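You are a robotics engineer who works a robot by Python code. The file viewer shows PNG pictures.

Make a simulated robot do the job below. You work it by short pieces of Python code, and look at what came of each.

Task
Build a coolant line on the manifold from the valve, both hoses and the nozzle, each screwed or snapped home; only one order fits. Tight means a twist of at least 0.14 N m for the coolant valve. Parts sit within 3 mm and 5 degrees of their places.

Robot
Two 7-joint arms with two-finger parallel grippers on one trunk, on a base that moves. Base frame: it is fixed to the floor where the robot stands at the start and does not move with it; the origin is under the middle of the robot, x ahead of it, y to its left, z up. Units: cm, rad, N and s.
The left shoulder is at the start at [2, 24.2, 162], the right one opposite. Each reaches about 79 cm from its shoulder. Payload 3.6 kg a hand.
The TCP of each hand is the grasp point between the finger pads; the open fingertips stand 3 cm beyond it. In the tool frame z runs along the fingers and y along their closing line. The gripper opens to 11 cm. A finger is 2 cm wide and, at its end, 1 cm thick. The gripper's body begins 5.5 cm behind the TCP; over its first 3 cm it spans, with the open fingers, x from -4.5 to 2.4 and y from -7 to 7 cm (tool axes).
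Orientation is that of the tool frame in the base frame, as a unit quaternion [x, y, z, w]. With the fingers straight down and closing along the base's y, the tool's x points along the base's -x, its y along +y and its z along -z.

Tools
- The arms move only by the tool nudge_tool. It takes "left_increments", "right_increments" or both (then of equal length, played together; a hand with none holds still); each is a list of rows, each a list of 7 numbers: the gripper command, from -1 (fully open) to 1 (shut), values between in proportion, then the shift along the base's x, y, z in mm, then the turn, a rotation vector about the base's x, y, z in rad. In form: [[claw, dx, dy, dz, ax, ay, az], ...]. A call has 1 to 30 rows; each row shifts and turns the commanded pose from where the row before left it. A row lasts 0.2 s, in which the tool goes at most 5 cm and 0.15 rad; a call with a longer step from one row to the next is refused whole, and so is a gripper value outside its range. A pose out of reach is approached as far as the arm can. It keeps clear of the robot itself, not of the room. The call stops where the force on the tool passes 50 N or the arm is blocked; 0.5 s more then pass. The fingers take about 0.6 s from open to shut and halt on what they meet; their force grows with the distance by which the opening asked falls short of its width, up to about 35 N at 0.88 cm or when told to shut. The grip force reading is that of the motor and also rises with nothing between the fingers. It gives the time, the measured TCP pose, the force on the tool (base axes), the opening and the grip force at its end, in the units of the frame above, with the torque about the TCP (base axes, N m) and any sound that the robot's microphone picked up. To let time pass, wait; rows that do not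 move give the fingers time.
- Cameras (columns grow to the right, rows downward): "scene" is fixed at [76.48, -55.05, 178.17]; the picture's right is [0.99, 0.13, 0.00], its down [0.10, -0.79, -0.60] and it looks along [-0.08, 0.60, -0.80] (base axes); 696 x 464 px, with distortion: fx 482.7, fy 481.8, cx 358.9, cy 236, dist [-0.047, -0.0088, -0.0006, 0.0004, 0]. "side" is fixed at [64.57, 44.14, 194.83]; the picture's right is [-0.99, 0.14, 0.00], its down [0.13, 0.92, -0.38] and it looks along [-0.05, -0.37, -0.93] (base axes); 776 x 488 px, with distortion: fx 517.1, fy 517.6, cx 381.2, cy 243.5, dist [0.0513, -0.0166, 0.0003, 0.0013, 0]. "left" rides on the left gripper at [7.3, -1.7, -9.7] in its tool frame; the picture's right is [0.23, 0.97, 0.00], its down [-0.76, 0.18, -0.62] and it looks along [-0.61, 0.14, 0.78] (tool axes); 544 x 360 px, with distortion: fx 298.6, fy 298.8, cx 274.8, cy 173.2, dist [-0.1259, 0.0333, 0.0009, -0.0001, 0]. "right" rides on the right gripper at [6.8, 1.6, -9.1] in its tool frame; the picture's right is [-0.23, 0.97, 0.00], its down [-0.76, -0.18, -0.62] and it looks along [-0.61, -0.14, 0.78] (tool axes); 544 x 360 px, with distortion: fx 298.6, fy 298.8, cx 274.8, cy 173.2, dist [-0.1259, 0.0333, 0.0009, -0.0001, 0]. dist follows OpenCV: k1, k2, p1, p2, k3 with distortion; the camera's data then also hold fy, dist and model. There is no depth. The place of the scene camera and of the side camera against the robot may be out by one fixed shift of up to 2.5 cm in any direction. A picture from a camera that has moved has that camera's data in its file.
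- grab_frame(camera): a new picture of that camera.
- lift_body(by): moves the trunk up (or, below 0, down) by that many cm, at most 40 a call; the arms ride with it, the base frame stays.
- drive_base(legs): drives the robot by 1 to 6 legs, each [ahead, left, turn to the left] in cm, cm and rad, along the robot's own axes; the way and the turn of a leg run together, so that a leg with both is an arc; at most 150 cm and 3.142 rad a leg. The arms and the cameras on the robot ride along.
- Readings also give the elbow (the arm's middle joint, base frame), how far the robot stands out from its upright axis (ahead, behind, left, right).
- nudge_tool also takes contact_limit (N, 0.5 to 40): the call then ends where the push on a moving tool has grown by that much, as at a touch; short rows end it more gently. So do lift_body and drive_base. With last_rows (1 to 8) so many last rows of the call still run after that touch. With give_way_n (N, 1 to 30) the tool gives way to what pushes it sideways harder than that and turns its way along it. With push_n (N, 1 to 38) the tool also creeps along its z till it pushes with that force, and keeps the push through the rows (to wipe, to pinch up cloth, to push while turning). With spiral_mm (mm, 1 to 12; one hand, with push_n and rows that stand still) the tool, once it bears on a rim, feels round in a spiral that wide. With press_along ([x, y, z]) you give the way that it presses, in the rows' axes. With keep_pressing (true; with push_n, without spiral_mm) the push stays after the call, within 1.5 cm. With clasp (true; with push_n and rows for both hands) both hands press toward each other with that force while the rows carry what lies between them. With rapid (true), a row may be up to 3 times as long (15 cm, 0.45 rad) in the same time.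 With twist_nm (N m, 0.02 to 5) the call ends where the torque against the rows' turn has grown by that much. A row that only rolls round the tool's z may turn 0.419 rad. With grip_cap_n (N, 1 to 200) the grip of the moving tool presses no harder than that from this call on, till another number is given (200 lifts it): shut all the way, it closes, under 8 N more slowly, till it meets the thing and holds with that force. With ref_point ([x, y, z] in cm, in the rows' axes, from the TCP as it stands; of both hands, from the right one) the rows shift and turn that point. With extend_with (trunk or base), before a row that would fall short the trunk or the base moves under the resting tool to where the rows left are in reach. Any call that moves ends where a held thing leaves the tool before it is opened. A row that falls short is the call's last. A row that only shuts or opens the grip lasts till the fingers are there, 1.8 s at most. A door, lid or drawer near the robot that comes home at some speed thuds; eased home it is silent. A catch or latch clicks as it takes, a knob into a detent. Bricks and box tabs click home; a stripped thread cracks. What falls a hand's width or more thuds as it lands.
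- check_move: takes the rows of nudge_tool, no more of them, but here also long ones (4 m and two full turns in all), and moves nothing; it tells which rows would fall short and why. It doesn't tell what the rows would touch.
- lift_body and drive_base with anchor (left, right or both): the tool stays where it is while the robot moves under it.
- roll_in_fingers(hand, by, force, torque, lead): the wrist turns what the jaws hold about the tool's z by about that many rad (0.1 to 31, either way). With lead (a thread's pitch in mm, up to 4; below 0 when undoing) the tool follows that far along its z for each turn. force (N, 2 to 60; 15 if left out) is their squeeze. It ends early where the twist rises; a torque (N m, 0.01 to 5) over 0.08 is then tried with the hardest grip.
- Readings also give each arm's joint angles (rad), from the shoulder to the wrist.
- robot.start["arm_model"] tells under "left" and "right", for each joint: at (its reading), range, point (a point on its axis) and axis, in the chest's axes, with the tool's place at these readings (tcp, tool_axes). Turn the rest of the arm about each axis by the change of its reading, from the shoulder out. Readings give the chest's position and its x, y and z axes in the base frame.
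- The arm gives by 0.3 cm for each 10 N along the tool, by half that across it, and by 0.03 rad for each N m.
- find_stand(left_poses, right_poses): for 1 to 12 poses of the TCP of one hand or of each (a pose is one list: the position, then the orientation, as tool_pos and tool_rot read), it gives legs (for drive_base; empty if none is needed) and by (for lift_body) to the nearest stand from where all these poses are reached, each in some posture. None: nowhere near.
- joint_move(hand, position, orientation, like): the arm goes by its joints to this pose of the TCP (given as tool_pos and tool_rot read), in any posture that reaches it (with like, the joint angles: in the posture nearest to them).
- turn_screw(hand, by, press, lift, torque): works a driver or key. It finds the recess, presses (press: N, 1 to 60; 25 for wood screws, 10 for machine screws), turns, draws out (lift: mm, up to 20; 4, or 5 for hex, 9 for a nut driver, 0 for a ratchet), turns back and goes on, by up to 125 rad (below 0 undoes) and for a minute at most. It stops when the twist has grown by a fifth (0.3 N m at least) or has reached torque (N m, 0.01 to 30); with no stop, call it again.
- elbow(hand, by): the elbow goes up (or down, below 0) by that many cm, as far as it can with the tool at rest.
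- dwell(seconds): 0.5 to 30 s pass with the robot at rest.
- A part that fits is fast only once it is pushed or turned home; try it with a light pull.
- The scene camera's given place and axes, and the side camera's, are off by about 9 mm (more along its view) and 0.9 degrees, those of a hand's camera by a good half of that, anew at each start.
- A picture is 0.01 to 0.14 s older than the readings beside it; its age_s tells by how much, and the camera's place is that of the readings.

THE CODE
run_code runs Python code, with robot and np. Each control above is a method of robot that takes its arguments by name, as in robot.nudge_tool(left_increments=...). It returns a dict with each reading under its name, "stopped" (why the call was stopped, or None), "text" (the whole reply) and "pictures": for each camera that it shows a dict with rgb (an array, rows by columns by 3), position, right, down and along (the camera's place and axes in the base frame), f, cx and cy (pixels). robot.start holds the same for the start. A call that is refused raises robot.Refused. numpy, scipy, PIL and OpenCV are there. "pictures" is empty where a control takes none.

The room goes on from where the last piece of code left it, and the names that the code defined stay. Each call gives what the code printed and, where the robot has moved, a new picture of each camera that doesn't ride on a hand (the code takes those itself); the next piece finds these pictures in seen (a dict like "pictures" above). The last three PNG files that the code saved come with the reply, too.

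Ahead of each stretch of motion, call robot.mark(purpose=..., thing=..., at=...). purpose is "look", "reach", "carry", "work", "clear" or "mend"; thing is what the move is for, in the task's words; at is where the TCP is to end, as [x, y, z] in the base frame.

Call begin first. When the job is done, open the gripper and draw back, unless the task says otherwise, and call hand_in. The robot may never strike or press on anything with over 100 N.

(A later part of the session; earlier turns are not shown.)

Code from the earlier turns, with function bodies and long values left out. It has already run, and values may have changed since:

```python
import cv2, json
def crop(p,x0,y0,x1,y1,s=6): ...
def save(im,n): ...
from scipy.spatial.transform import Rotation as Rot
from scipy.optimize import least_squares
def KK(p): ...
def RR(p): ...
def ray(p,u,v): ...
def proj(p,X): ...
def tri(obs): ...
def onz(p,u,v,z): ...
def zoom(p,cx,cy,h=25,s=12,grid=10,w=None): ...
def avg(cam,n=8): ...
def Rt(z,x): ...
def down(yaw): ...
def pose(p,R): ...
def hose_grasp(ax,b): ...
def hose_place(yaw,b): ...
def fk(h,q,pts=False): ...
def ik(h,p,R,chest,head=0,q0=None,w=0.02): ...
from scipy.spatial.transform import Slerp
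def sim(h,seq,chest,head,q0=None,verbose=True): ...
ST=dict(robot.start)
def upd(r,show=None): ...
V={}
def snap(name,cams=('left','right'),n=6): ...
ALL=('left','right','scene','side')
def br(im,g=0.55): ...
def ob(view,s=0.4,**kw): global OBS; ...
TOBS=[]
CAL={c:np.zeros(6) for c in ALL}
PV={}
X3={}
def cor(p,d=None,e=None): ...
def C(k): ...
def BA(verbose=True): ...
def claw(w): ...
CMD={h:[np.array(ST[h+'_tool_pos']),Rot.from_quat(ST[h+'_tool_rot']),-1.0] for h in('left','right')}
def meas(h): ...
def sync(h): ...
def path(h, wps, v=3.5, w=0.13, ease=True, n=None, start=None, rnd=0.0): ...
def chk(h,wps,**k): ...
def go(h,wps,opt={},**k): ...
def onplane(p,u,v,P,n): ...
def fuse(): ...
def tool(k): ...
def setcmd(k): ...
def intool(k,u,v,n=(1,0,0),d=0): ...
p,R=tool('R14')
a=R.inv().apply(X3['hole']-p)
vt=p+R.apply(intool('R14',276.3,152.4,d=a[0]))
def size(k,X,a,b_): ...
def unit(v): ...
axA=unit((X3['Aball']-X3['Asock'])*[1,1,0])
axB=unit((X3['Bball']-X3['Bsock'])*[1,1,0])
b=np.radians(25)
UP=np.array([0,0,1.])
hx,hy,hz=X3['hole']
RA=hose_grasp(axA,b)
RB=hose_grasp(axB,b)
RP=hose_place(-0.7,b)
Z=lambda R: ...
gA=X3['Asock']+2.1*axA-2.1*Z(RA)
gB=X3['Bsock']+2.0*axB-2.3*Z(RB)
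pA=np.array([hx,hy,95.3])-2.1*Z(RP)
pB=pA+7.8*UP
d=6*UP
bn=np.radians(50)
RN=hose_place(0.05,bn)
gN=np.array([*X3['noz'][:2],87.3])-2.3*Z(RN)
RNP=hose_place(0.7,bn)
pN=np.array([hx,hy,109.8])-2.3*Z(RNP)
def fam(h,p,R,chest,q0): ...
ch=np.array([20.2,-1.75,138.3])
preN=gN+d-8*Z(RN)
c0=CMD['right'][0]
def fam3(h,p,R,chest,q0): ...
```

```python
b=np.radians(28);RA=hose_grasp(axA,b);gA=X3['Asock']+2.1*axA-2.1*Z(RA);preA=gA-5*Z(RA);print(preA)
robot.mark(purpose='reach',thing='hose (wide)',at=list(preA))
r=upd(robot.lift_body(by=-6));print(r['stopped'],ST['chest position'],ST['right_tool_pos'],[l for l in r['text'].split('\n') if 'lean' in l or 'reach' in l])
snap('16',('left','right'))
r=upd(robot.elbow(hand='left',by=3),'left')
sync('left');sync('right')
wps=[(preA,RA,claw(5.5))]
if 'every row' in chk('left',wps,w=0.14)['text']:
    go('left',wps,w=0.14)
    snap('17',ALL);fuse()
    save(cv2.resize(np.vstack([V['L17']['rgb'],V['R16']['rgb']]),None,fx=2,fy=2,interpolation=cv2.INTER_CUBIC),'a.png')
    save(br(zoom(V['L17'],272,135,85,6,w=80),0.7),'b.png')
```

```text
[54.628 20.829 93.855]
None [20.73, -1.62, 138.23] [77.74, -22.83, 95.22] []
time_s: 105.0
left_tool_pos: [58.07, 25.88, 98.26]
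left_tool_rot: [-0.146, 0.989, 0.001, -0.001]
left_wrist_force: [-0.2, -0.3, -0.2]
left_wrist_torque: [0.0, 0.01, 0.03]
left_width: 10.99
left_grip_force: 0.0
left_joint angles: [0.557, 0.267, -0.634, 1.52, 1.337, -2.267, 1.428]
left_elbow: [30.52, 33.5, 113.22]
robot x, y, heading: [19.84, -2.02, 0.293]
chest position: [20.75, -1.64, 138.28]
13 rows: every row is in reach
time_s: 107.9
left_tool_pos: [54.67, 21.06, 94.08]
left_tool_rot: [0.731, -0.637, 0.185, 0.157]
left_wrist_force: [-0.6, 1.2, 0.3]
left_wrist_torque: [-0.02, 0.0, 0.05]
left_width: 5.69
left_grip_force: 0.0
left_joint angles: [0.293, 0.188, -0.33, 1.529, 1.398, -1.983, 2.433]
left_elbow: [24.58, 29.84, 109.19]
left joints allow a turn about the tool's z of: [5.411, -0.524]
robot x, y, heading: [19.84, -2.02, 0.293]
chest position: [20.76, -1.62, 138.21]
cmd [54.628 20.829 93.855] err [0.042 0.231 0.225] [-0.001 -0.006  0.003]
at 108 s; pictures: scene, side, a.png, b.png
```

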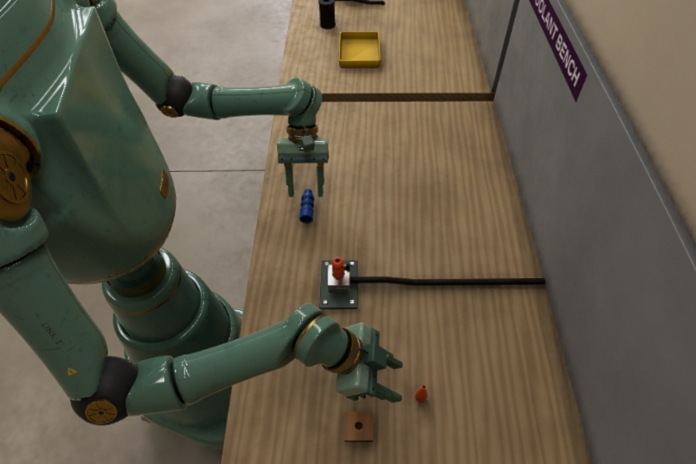

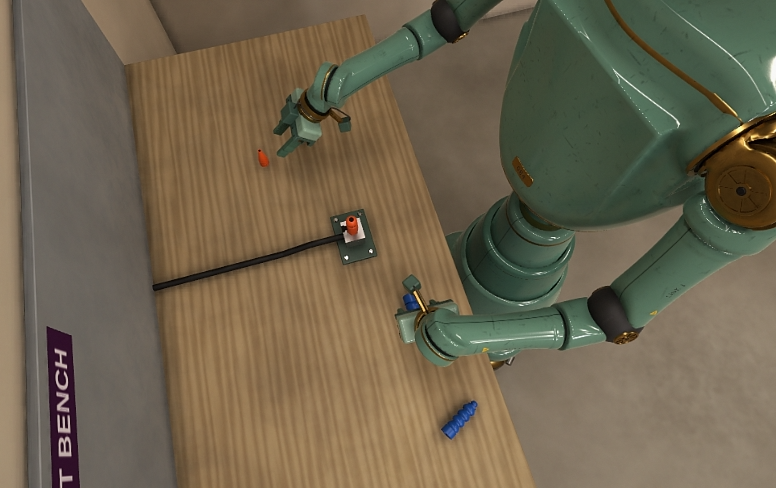

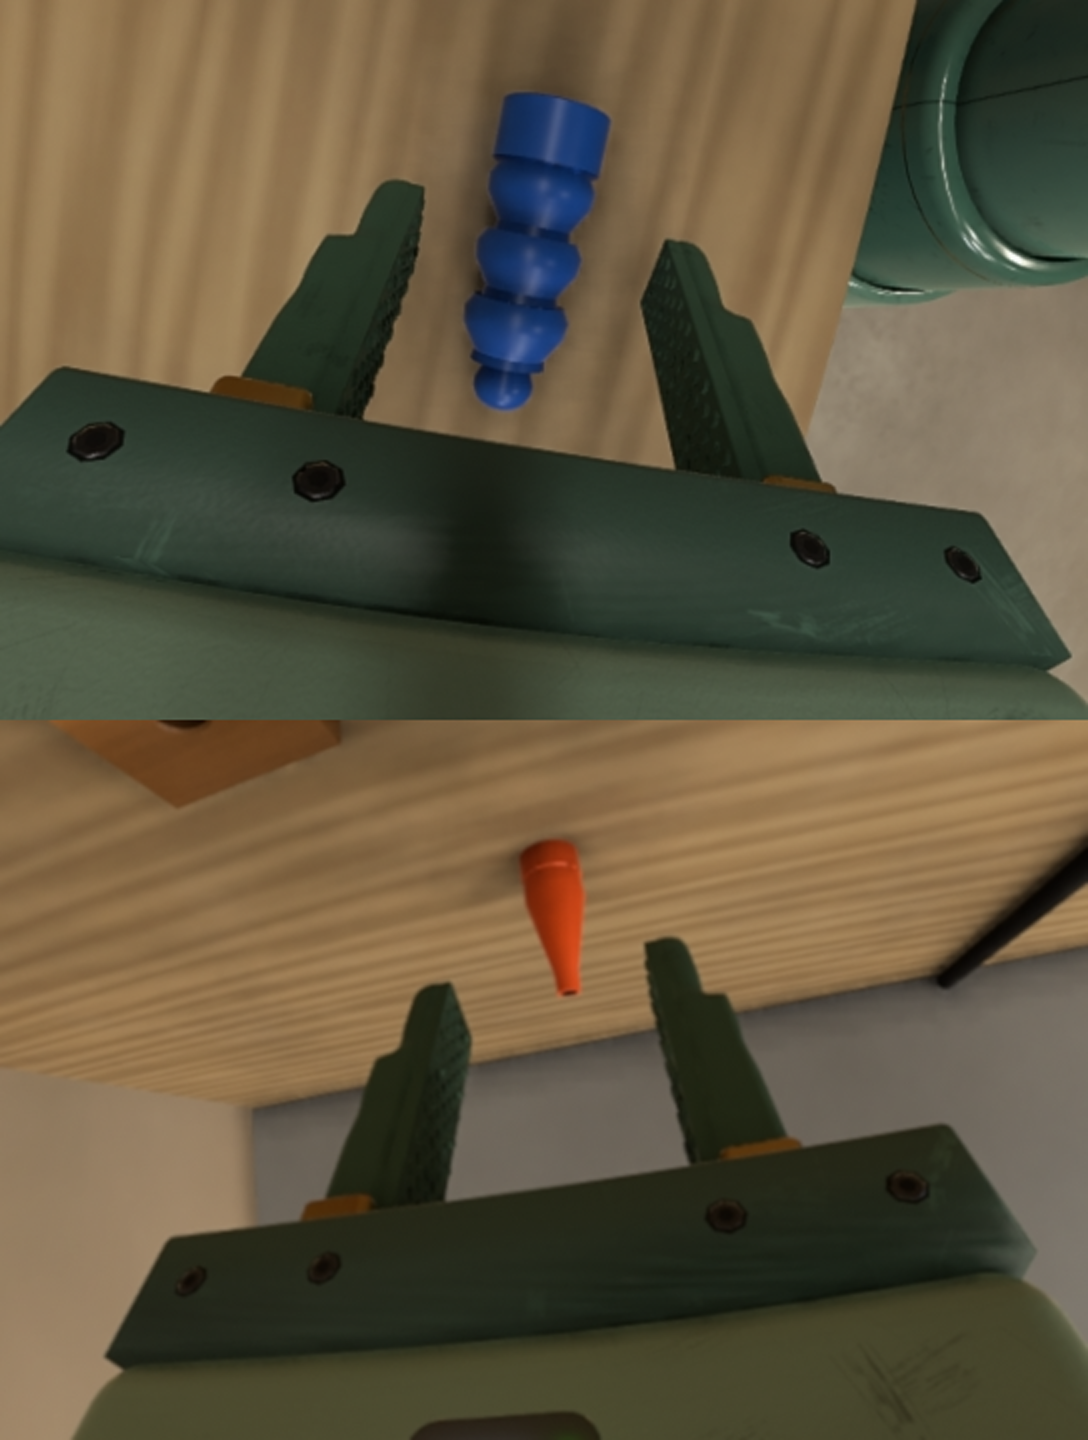

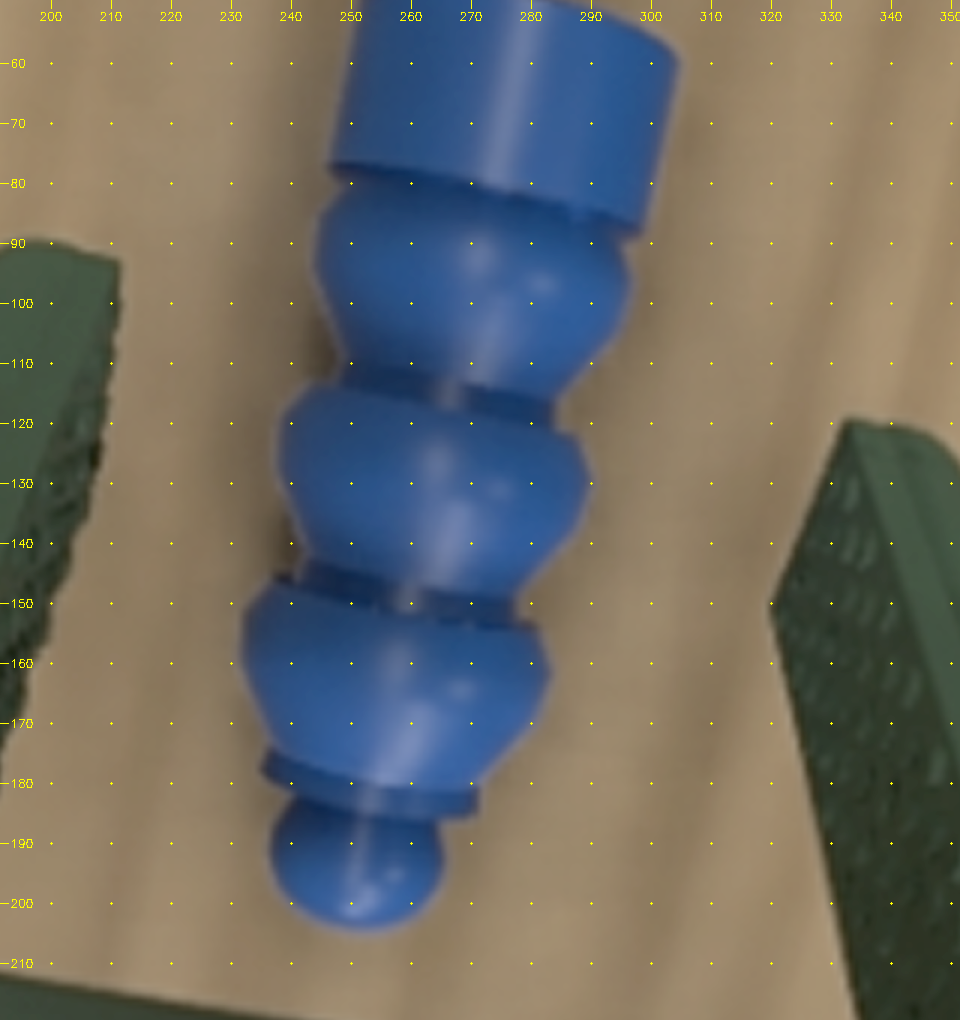

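```python
ob('L17',0.6,Aball=(251,192.2),Asock=(278.5,54.3))
ob('R16',0.7,k3=(89.5,43),k2=(170.5,10.7));ob('R16',0.5,noz=(284.2,135.8))
for X,(u,v) in zip([(1,-2.845,3),(1,2.845,3),(-1,2.845,3)],[(212,92.8),(332.5,118.8),(319.5,150.8)]): TOBS.append(('L17','left',np.array(X,float),u,v,0.6))
ob('L0',0.6,Aball=(310.3,87.8),Asock=(256,82.5))
BA(False);print(X3['Aball'],X3['Asock'],X3['Bball'],X3['Bsock'],X3['noz'],CAL['left'],PV['L17'])
def sr(k,u,v,P,ax):
    o,dd=ray(C(k),u,v);n=np.cross(ax,dd);rho=(o-P)@n/np.linalg.norm(n)
    t=np.linalg.lstsq(np.array([ax,-dd]).T,o-P,rcond=None)[0];return round(t[0],2),round(rho,2)
ax=unit(X3['Aball']-X3['Asock'])
for uv in[(252.5,48.5),(304.7,59.5),(246.3,77.8),(298,88.7),(244,92),(296.5,99),(237.7,124),(290,131),(231.7,155),(283.2,162),(235,178),(271,185),(236.6,191),(265.5,194)]: print(uv,sr('L17',*uv,X3['Asock'],ax))
im=zoom(V['R16'],278,98,45,10,w=30)
for z,r_ in[(85.9,1.1),(87.0,1.1),(91.3,.45)]:
    c=np.array([[X3['noz'][0]+r_*np.cos(a),X3['noz'][1]+r_*np.sin(a),z] for a in np.linspace(0,6.28,60)])
    cv2.polylines(im,[((proj(C('R16'),c)-[248,53]+.5)*10).astype(np.int32)],True,(0,255,255),1)
save(np.hstack([im,zoom(V['L17'],278,75,45,10,w=40)]),'a.png')
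```

```text
big ('S0', 'c3', 349.2, 284.8, 0.3) [-0.571 -0.262]
bigT R1 [-1.    5.49  3.  ] [-0.903 -0.47 ]
bigT R5 [-1.   -2.07  3.  ] [0.645 1.562]
[54.223 23.952 87.78 ] [55.404 15.543 87.603] [46.78  39.108 87.37 ] [53.07  43.716 87.263] [ 84.413 -22.464  91.327] [ 0.191  0.37   0.292 -0.001 -0.005  0.003] [ 0.    -0.031 -0.003 -0.    -0.     0.   ]
(252.5, 48.5) (np.float64(0.02), np.float64(-1.57))
(304.7, 59.5) (np.float64(0.0), np.float64(1.58))
(246.3, 77.8) (np.float64(1.77), np.float64(-1.59))
(298, 88.7) (np.float64(1.76), np.float64(1.55))
(244, 92) (np.float64(2.61), np.float64(-1.57))
(296.5, 99) (np.float64(2.38), np.float64(1.58))
(237.7, 124) (np.float64(4.53), np.float64(-1.58))
(290, 131) (np.float64(4.32), np.float64(1.59))
(231.7, 155) (np.float64(6.44), np.float64(-1.59))
(283.2, 162) (np.float64(6.24), np.float64(1.58))
(235, 178) (np.float64(7.8), np.float64(-1.14))
(271, 185) (np.float64(7.8), np.float64(1.13))
(236.6, 191) (np.float64(8.59), np.float64(-0.89))
(265.5, 194) (np.float64(8.43), np.float64(0.91))
at 108 s; pictures: a.png
```

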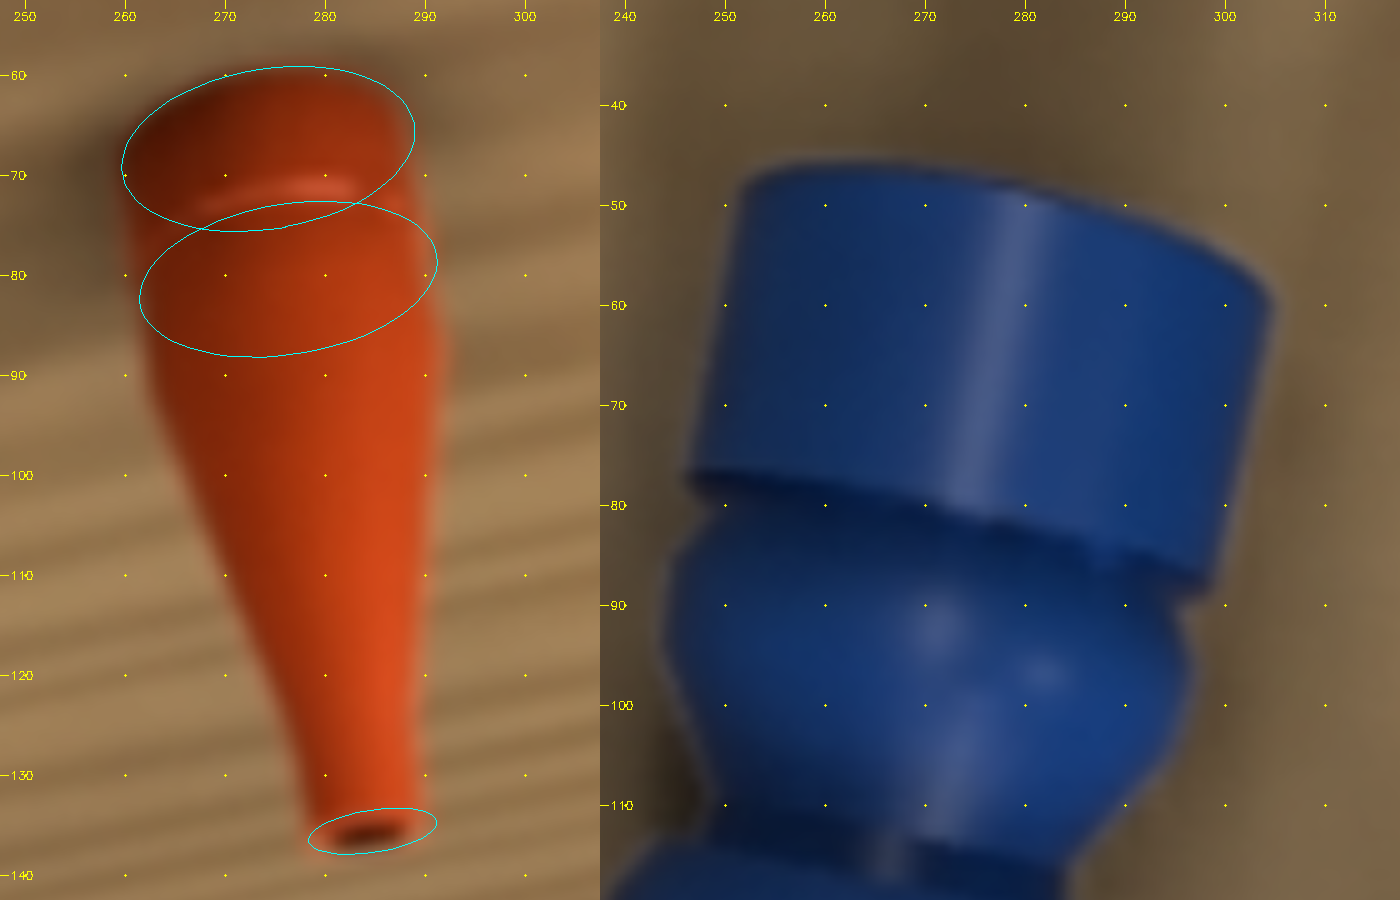

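```python
axA=unit((X3['Aball']-X3['Asock'])*[1,1,0]);RA=hose_grasp(axA,b)
mA=np.array([*X3['Asock'][:2],87.58]);gA=mA+2.05*axA-2.05*Z(RA)
pm,Rm=tool('L17');CMD['left'][0]=0.5*(CMD['left'][0]+pm)
robot.mark(purpose='reach',thing='hose (wide)',at=list(gA))
r=go('left',[(gA,RA,claw(4.4))],opt=dict(contact_limit=5),v=1.2)
snap('18',('left',));fuse();p,R=tool('L18');print(p,gA,R.inv().apply(mA-p),R.inv().apply(mA+8.5*axA-p),proj(C('L18'),[mA,mA+8.5*axA]))
save(br(zoom(V['L18'],272,140,85,6,w=80),0.7),'b.png')
```

```text
time_s: 110.5
left_tool_pos: [55.01, 18.45, 89.39]
left_tool_rot: [0.732, -0.638, 0.182, 0.156]
left_wrist_force: [0.9, -0.2, -0.2]
left_wrist_torque: [0.02, -0.01, 0.02]
left_width: 4.47
left_grip_force: 0.0
left_joint angles: [0.284, 0.122, -0.367, 1.381, 1.243, -1.803, 2.29]
left_elbow: [24.63, 27.55, 109.07]
left joints allow a turn about the tool's z of: [5.236, -0.698]
robot x, y, heading: [19.84, -2.02, 0.293]
chest position: [20.76, -1.62, 138.21]
cmd [54.985 18.526 89.39 ] err [ 0.025 -0.076 -0.   ] [ 0.005 -0.003 -0.002]
[55.029 18.447 89.396] [54.985 18.526 89.39 ] [1.745 0.03  2.971] [-5.776  0.057 -0.989] [[278.673  90.04 ]
 [244.088 262.761]]
at 110 s; pictures: scene, side, b.png
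```

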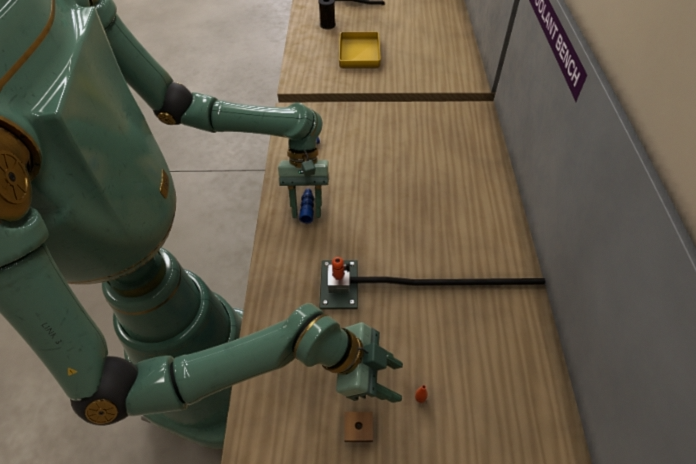

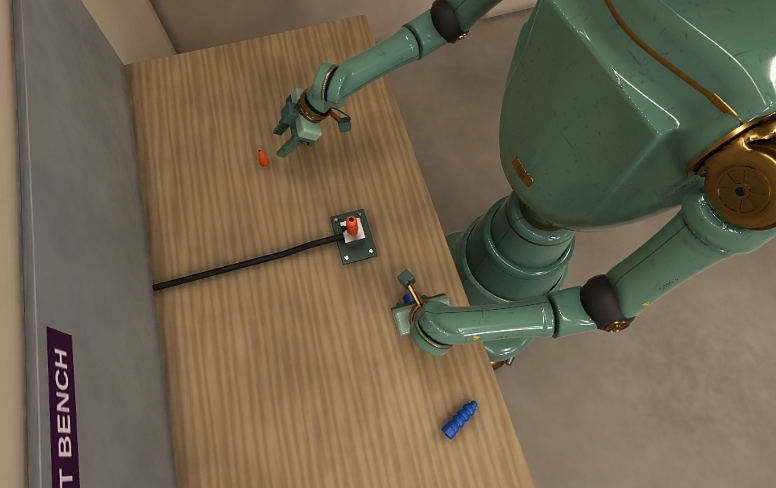

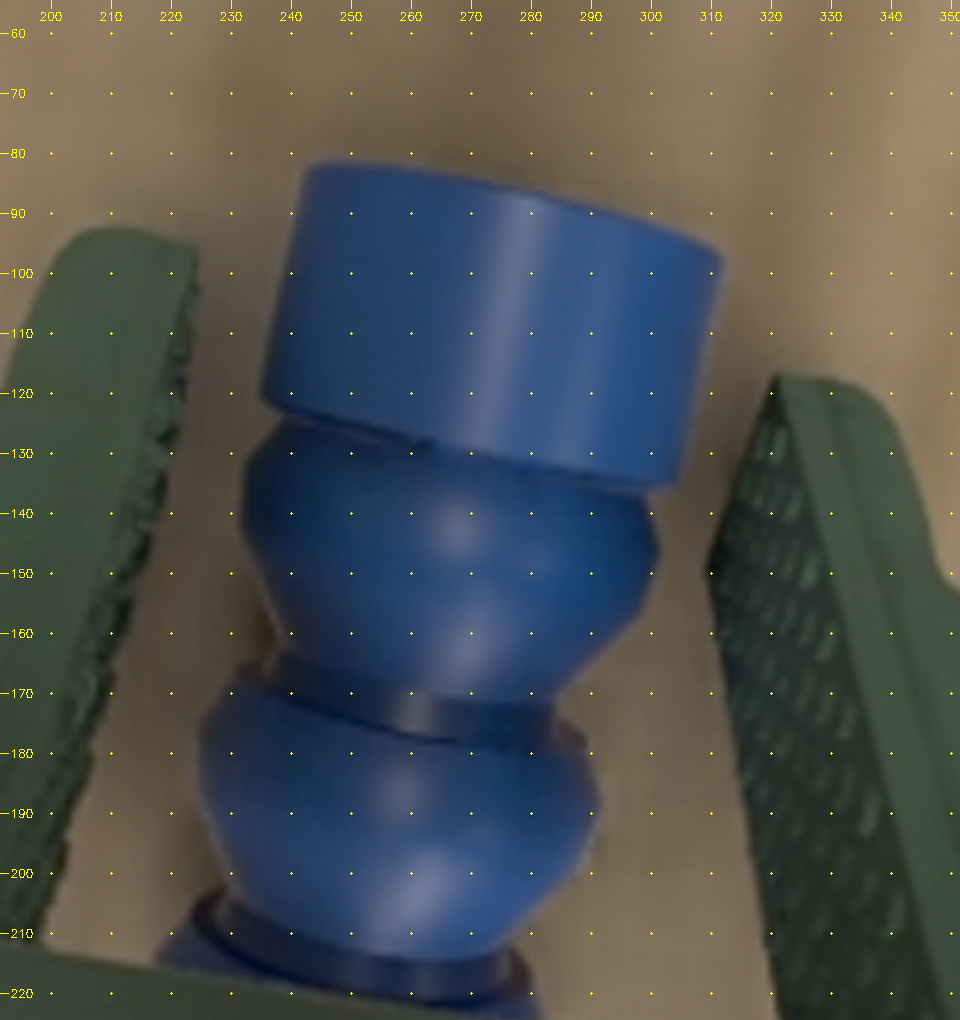

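```python
ob('L18',0.5,Asock=(277.6,89.9))
go('left',[(None,None,1.0)],n=1)
snap('19',('left',));fuse();BA(False)
p,R=tool('L19');mT=R.inv().apply(np.array([*X3['Asock'][:2],87.58])-p);mT[1]=0;aT=R.inv().apply(axA);print(mT,aT,X3['Asock'])
RP=hose_place(-0.3,b);print(RP.apply(aT))
vt=X3['vtop'].copy();vt[:2]=0.5*(vt[:2]+X3['hole'][:2]);print(vt)
tgt=vt+1.2*UP-RP.apply(mT);c0,R0_=CMD['left'][:2]
sl=Slerp([0,1],Rot.concatenate([R0_,RP]))
wps=[(c0+2.5*UP,None,None),(c0+[0.8,-2,8],sl(0.2),None),(0.5*(c0+tgt)*[1,1,0]+[0,0,101],sl(0.6),None),(tgt+[-0.7,1.5,1.3],sl(0.97),None),(tgt,RP,None)]
if 2.8<ST['left_width']<3.3 and 'every row' in chk('left',wps,v=2.2,w=0.135,rnd=0.5)['text']:
    robot.mark(purpose='carry',thing='hose (wide)',at=list(tgt))
    go('left',wps,v=2.2,w=0.135,rnd=0.5)
    snap('20',ALL);fuse()
    save(br(np.hstack([zoom(V['L19'],278,110,112,5,w=70),zoom(V['L20'],278,110,112,5,w=70)]),0.7),'a.png')
    save(br(np.hstack([zoom(V['S20'],337,252,36,11,w=28),zoom(V['D20'],352,215,36,11,w=28)]),0.7),'b.png')
```

```text
time_s: 111.2
left_tool_pos: [55.03, 18.46, 89.4]
left_tool_rot: [0.733, -0.636, 0.182, 0.156]
left_wrist_force: [0.3, 0.2, 0.3]
left_mean force: [0.31, 0.27, 0.23]
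left_wrist_torque: [0.02, 0.0, 0.03]
left_width: 3.08
left_grip_force: 34.7
left_joint angles: [0.283, 0.122, -0.365, 1.381, 1.241, -1.801, 2.295]
left_elbow: [24.63, 27.55, 109.07]
left joints allow a turn about the tool's z of: [5.236, -0.698]
robot x, y, heading: [19.84, -2.02, 0.293]
chest position: [20.75, -1.61, 138.21]
cmd [54.985 18.526 89.39 ] err [ 0.045 -0.066  0.01 ] [ 0.005 -0.002  0.003]
big ('S0', 'c3', 349.2, 284.8, 0.3) [-0.572 -0.263]
bigT R1 [-1.    5.49  3.  ] [-0.904 -0.475]
bigT R5 [-1.   -2.07  3.  ] [0.645 1.561]
[1.801 0.    2.967] [-0.885 -0.002 -0.466] [55.422 15.542 87.57 ]
[ 0.003 -0.003  1.   ]
[65.563 -0.225 95.389]
22 rows: every row is in reach
time_s: 116.4
left_tool_pos: [64.16, 0.42, 99.51]
left_tool_rot: [0.127, 0.848, -0.077, 0.509]
left_wrist_force: [0.0, -0.3, 0.0]
left_wrist_torque: [-0.02, 0.0, 0.03]
left_width: 3.08
left_grip_force: 34.9
left_joint angles: [0.604, 0.154, -1.389, 1.541, -0.084, -0.955, 1.391]
left_elbow: [31.9, 29.14, 112.59]
left joints allow a turn about the tool's z of: [5.76, -1.571]
robot x, y, heading: [19.84, -2.02, 0.293]
chest position: [20.81, -1.73, 138.39]
cmd [63.868  0.299 99.572] err [ 0.292  0.121 -0.062] [-0.001  0.001  0.002]
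at 116 s; pictures: scene, side, a.png, b.png
```

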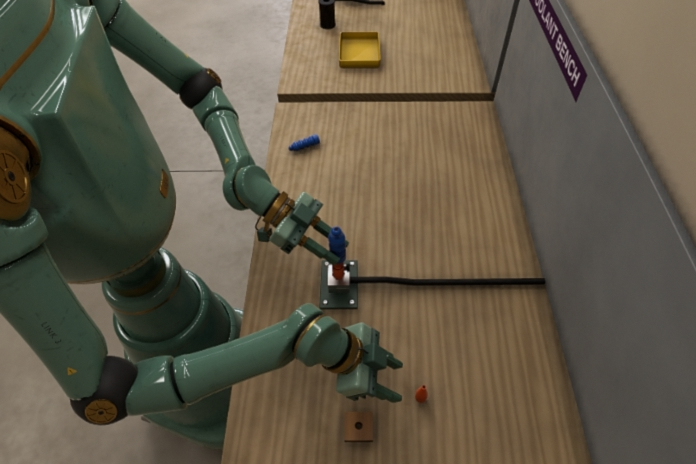

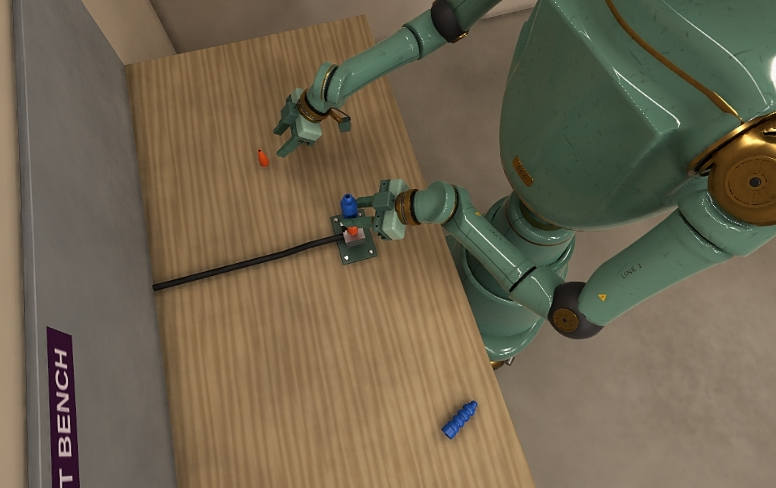

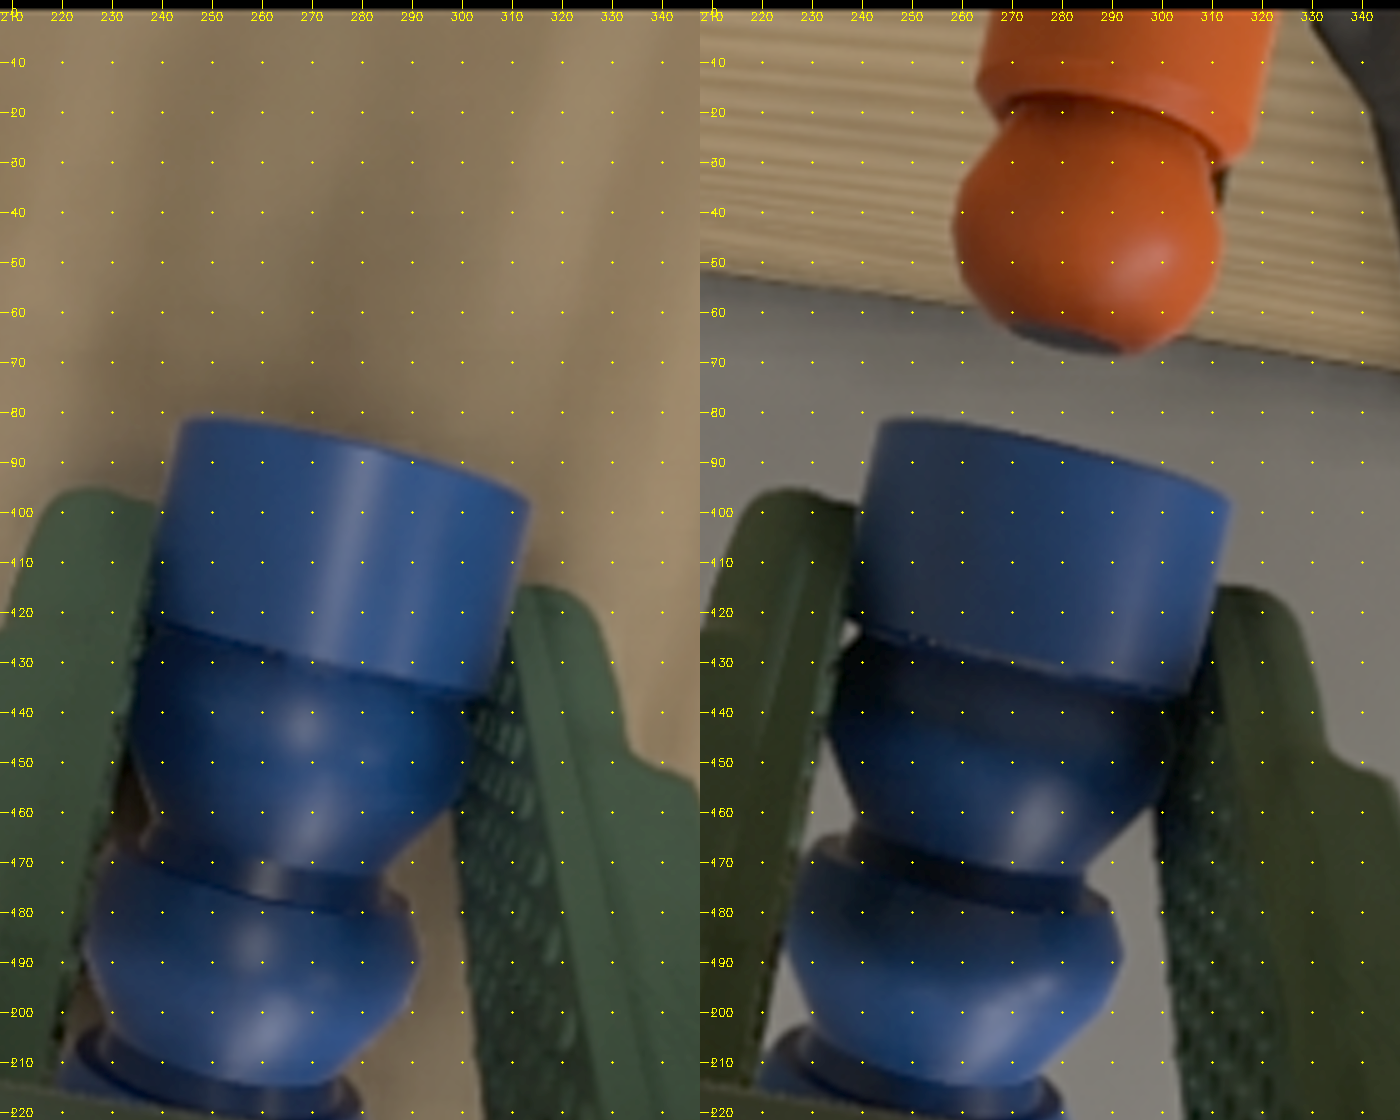

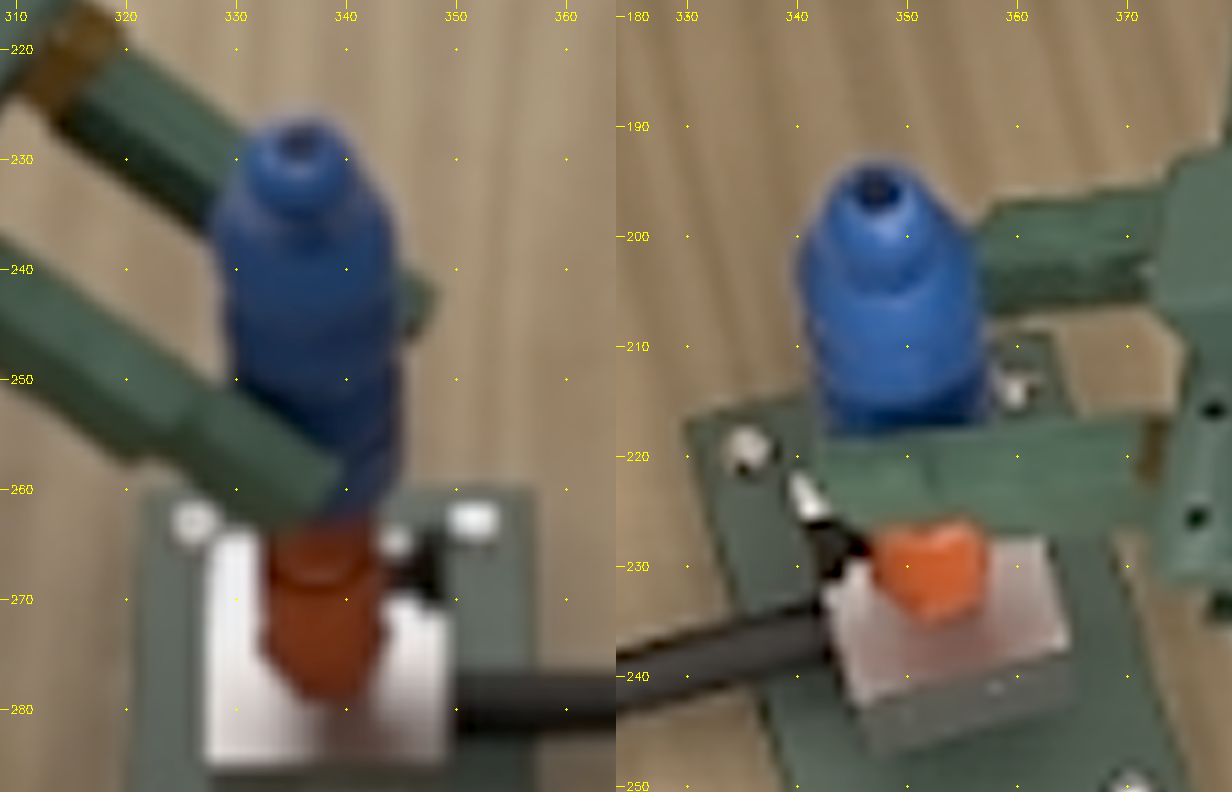

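```python
ob('L20',0.5,vtop=(281.5,65.2))
BA(False);p,R=tool('L20');print('vtop',X3['vtop'],X3['hole'],PV['L20'],CAL['left'])
print('tool',p,'mouth',p+R.apply(mT),'top by hand',p+R.apply(mT+9.25*aT))
print('top by fixed cams',tri([(C('S20'),335.6,228.7),(C('D20'),347.2,195.5)]))
print(proj(C('L20'),[p+R.apply(mT),X3['vtop'],X3['vtop']-1.0*UP,X3['vtop']+1.15*UP,X3['vtop']+5.55*UP]))
print(proj(C('S20'),[X3['vtop']+z*UP for z in(1.15,2.5,7.5,10.4)]),proj(C('D20'),[X3['vtop']+z*UP for z in(7.5,10.4)]))
for uv in[(262.6,14),(318,27),(258,42),(312,47)]:print(sr('L20',*uv,X3['vtop'],UP))
```

```text
big ('S0', 'c3', 349.2, 284.8, 0.3) [-0.568 -0.249]
bigT R1 [-1.    5.49  3.  ] [-0.95  -0.548]
bigT R5 [-1.   -2.07  3.  ] [0.657 1.513]
vtop [65.531 -0.227 95.502] [65.579 -0.211 90.003] [-0.021 -0.063 -0.062 -0.     0.    -0.   ] [ 0.212  0.373  0.262  0.    -0.004  0.003]
tool [64.078  0.335 99.491] mouth [65.765 -0.191 96.504] top by hand [ 65.819  -0.211 105.754]
top by fixed cams (array([ 65.608,  -0.388, 105.959]), [0.05, 0.05])
[[278.265  88.455]
 [281.304  64.915]
 [286.054  42.268]
 [275.897  90.834]
 [256.24  186.373]]
[[336.836 256.548]
 [336.594 252.681]
 [335.647 237.552]
 [335.06  228.149]] [[348.478 203.147]
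 [347.465 196.403]]
(np.float64(-1.94), np.float64(-1.24))
(np.float64(-1.92), np.float64(1.22))
(np.float64(-0.73), np.float64(-1.19))
(np.float64(-1.02), np.float64(1.15))
at 116 s; pictures: none, as the robot has not moved
```

```python
t2=CMD['left'][0]+[0.03,-0.02,-3.1]
robot.mark(purpose='carry',thing='hose (wide)',at=list(t2))
r=go('left',[(t2,None,None)],opt=dict(contact_limit=4),n=12,ease=False)
snap('21',('left','scene','side'));fuse();p,R=tool('L21');print('mouth',p+R.apply(mT))
def views(k,h='L',dz=0):
    a=zoom(V[h+k],278,110,112,4,w=70);s=zoom(V['S'+k],337,250-dz,56,8,w=28);d_=zoom(V['D'+k],350,210-dz,56,8,w=28)
    save(br(np.hstack([a,s,d_]),0.7),'a.png')
views('21')
```

```text
time_s: 119.5
left_tool_pos: [63.95, 0.29, 96.65]
left_tool_rot: [0.126, 0.848, -0.082, 0.509]
left_wrist_force: [-0.8, 0.3, -4.7]
left_wrist_torque: [-0.3, -0.03, -0.04]
left_width: 3.08
left_grip_force: 34.7
left_joint angles: [0.567, 0.133, -1.389, 1.442, -0.194, -0.857, 1.429]
left_elbow: [31.13, 27.96, 111.33]
left joints allow a turn about the tool's z of: [5.76, -1.396]
robot x, y, heading: [19.84, -2.02, 0.293]
chest position: [20.82, -1.74, 138.38]
heard: snap
stopped in row 12 (left hand): the force on the tool changed by as much as was asked; the commanded pose now lies on the row's line, as far along as the tool got
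STOPPED stopped in row 12 (left hand): the force on the tool changed by as much as was asked; the commanded pose now lies on the row's line, as far along as the tool got
cmd [63.95  0.29 96.65] err [0. 0. 0.] [0. 0. 0.]
mouth [65.625 -0.287 93.703]
at 120 s; pictures: scene, side, a.png
```

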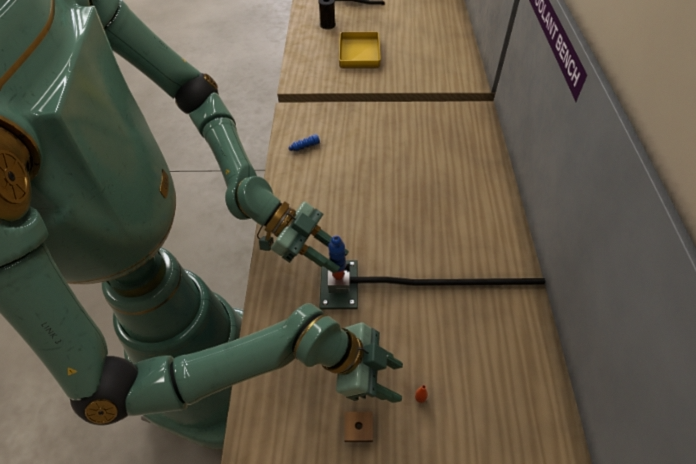

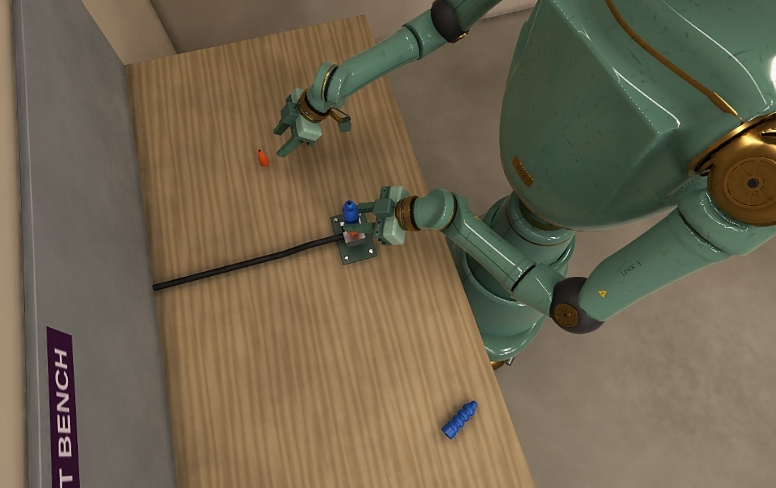

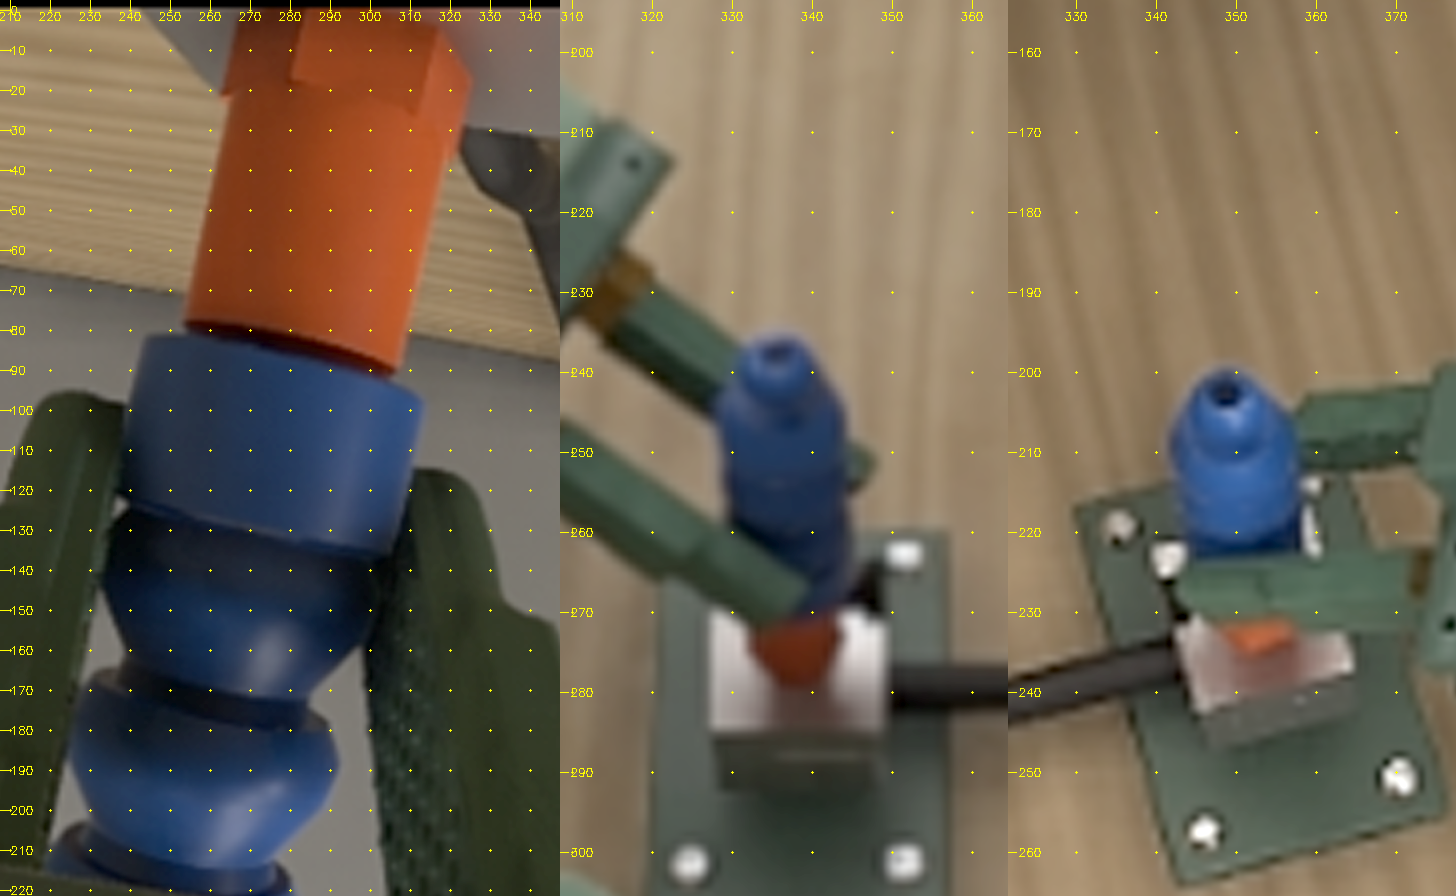

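```python
axB=unit((X3['Bball']-X3['Bsock'])*[1,1,0]);RB=hose_grasp(axB,b)
mB=np.array([*X3['Bsock'][:2],87.32]);gB=mB+1.8*axB-2.27*Z(RB);preB=gB-5*Z(RB);print(preB)
c0,R0_=CMD['left'][:2];CMD['left'][2]=1.0
robot.mark(purpose='clear',thing='hose (wide)',at=list(c0-4.5*Z(R0_)))
go('left',[(None,None,claw(5.2))],n=1)
sl=Slerp([0,1],Rot.concatenate([R0_,RB]))
wps=[(c0-4.5*Z(R0_),None,None),([55,10,100],sl(0.25),None),(preB+[0.5,-3,2],sl(0.92),None),(preB,RB,None)]
if 'every row' in chk('left',wps,v=2.6,w=0.14,rnd=0.4)['text']:
    robot.mark(purpose='reach',thing='hose (narrow)',at=list(preB))
    go('left',wps,v=2.6,w=0.14,rnd=0.4)
    snap('22',ALL);fuse();print(proj(C('L22'),[X3['Bsock'],X3['Bball']]))
    save(br(zoom(V['L22'],272,125,88,7,w=70),0.7),'b.png')
    save(br(np.hstack([zoom(V['S22'],337,255,36,11,w=28),zoom(V['D22'],352,218,36,11,w=28)]),0.7),'a.png')
```

```text
[48.866 40.64  93.739]
time_s: 120.5
left_tool_pos: [63.96, 0.29, 96.66]
left_tool_rot: [0.125, 0.848, -0.082, 0.508]
left_wrist_force: [1.2, -0.2, -0.2]
left_mean force: [-0.68, 0.35, -1.07]
left_wrist_torque: [-0.02, 0.0, 0.0]
left_width: 5.2
left_grip_force: 0.1
left_joint angles: [0.565, 0.133, -1.389, 1.442, -0.194, -0.853, 1.428]
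left_elbow: [31.13, 27.96, 111.33]
left joints allow a turn about the tool's z of: [5.76, -1.396]
robot x, y, heading: [19.84, -2.02, 0.293]
chest position: [20.81, -1.74, 138.4]
cmd [63.95  0.29 96.65] err [0.01 0.   0.01] [-0.001  0.002  0.002]
22 rows: every row is in reach
time_s: 125.3
left_tool_pos: [48.86, 40.63, 93.9]
left_tool_rot: [0.923, 0.299, 0.228, -0.074]
left_wrist_force: [0.4, -0.2, -0.3]
left_wrist_torque: [0.01, -0.02, 0.01]
left_width: 5.2
left_grip_force: 0.1
left_joint angles: [1.276, 0.946, -2.152, 1.876, 0.71, -1.107, -0.929]
left_elbow: [26.68, 50.25, 130.48]
left joints allow a turn about the tool's z of: [2.269, -5.585]
robot x, y, heading: [19.84, -2.02, 0.293]
chest position: [20.8, -1.71, 138.39]
cmd [48.866 40.64  93.739] err [-0.006 -0.01   0.161] [-0.002  0.004 -0.006]
[[276.452  58.341]
 [251.779 183.918]]
at 125 s; pictures: scene, side, b.png, a.png
```

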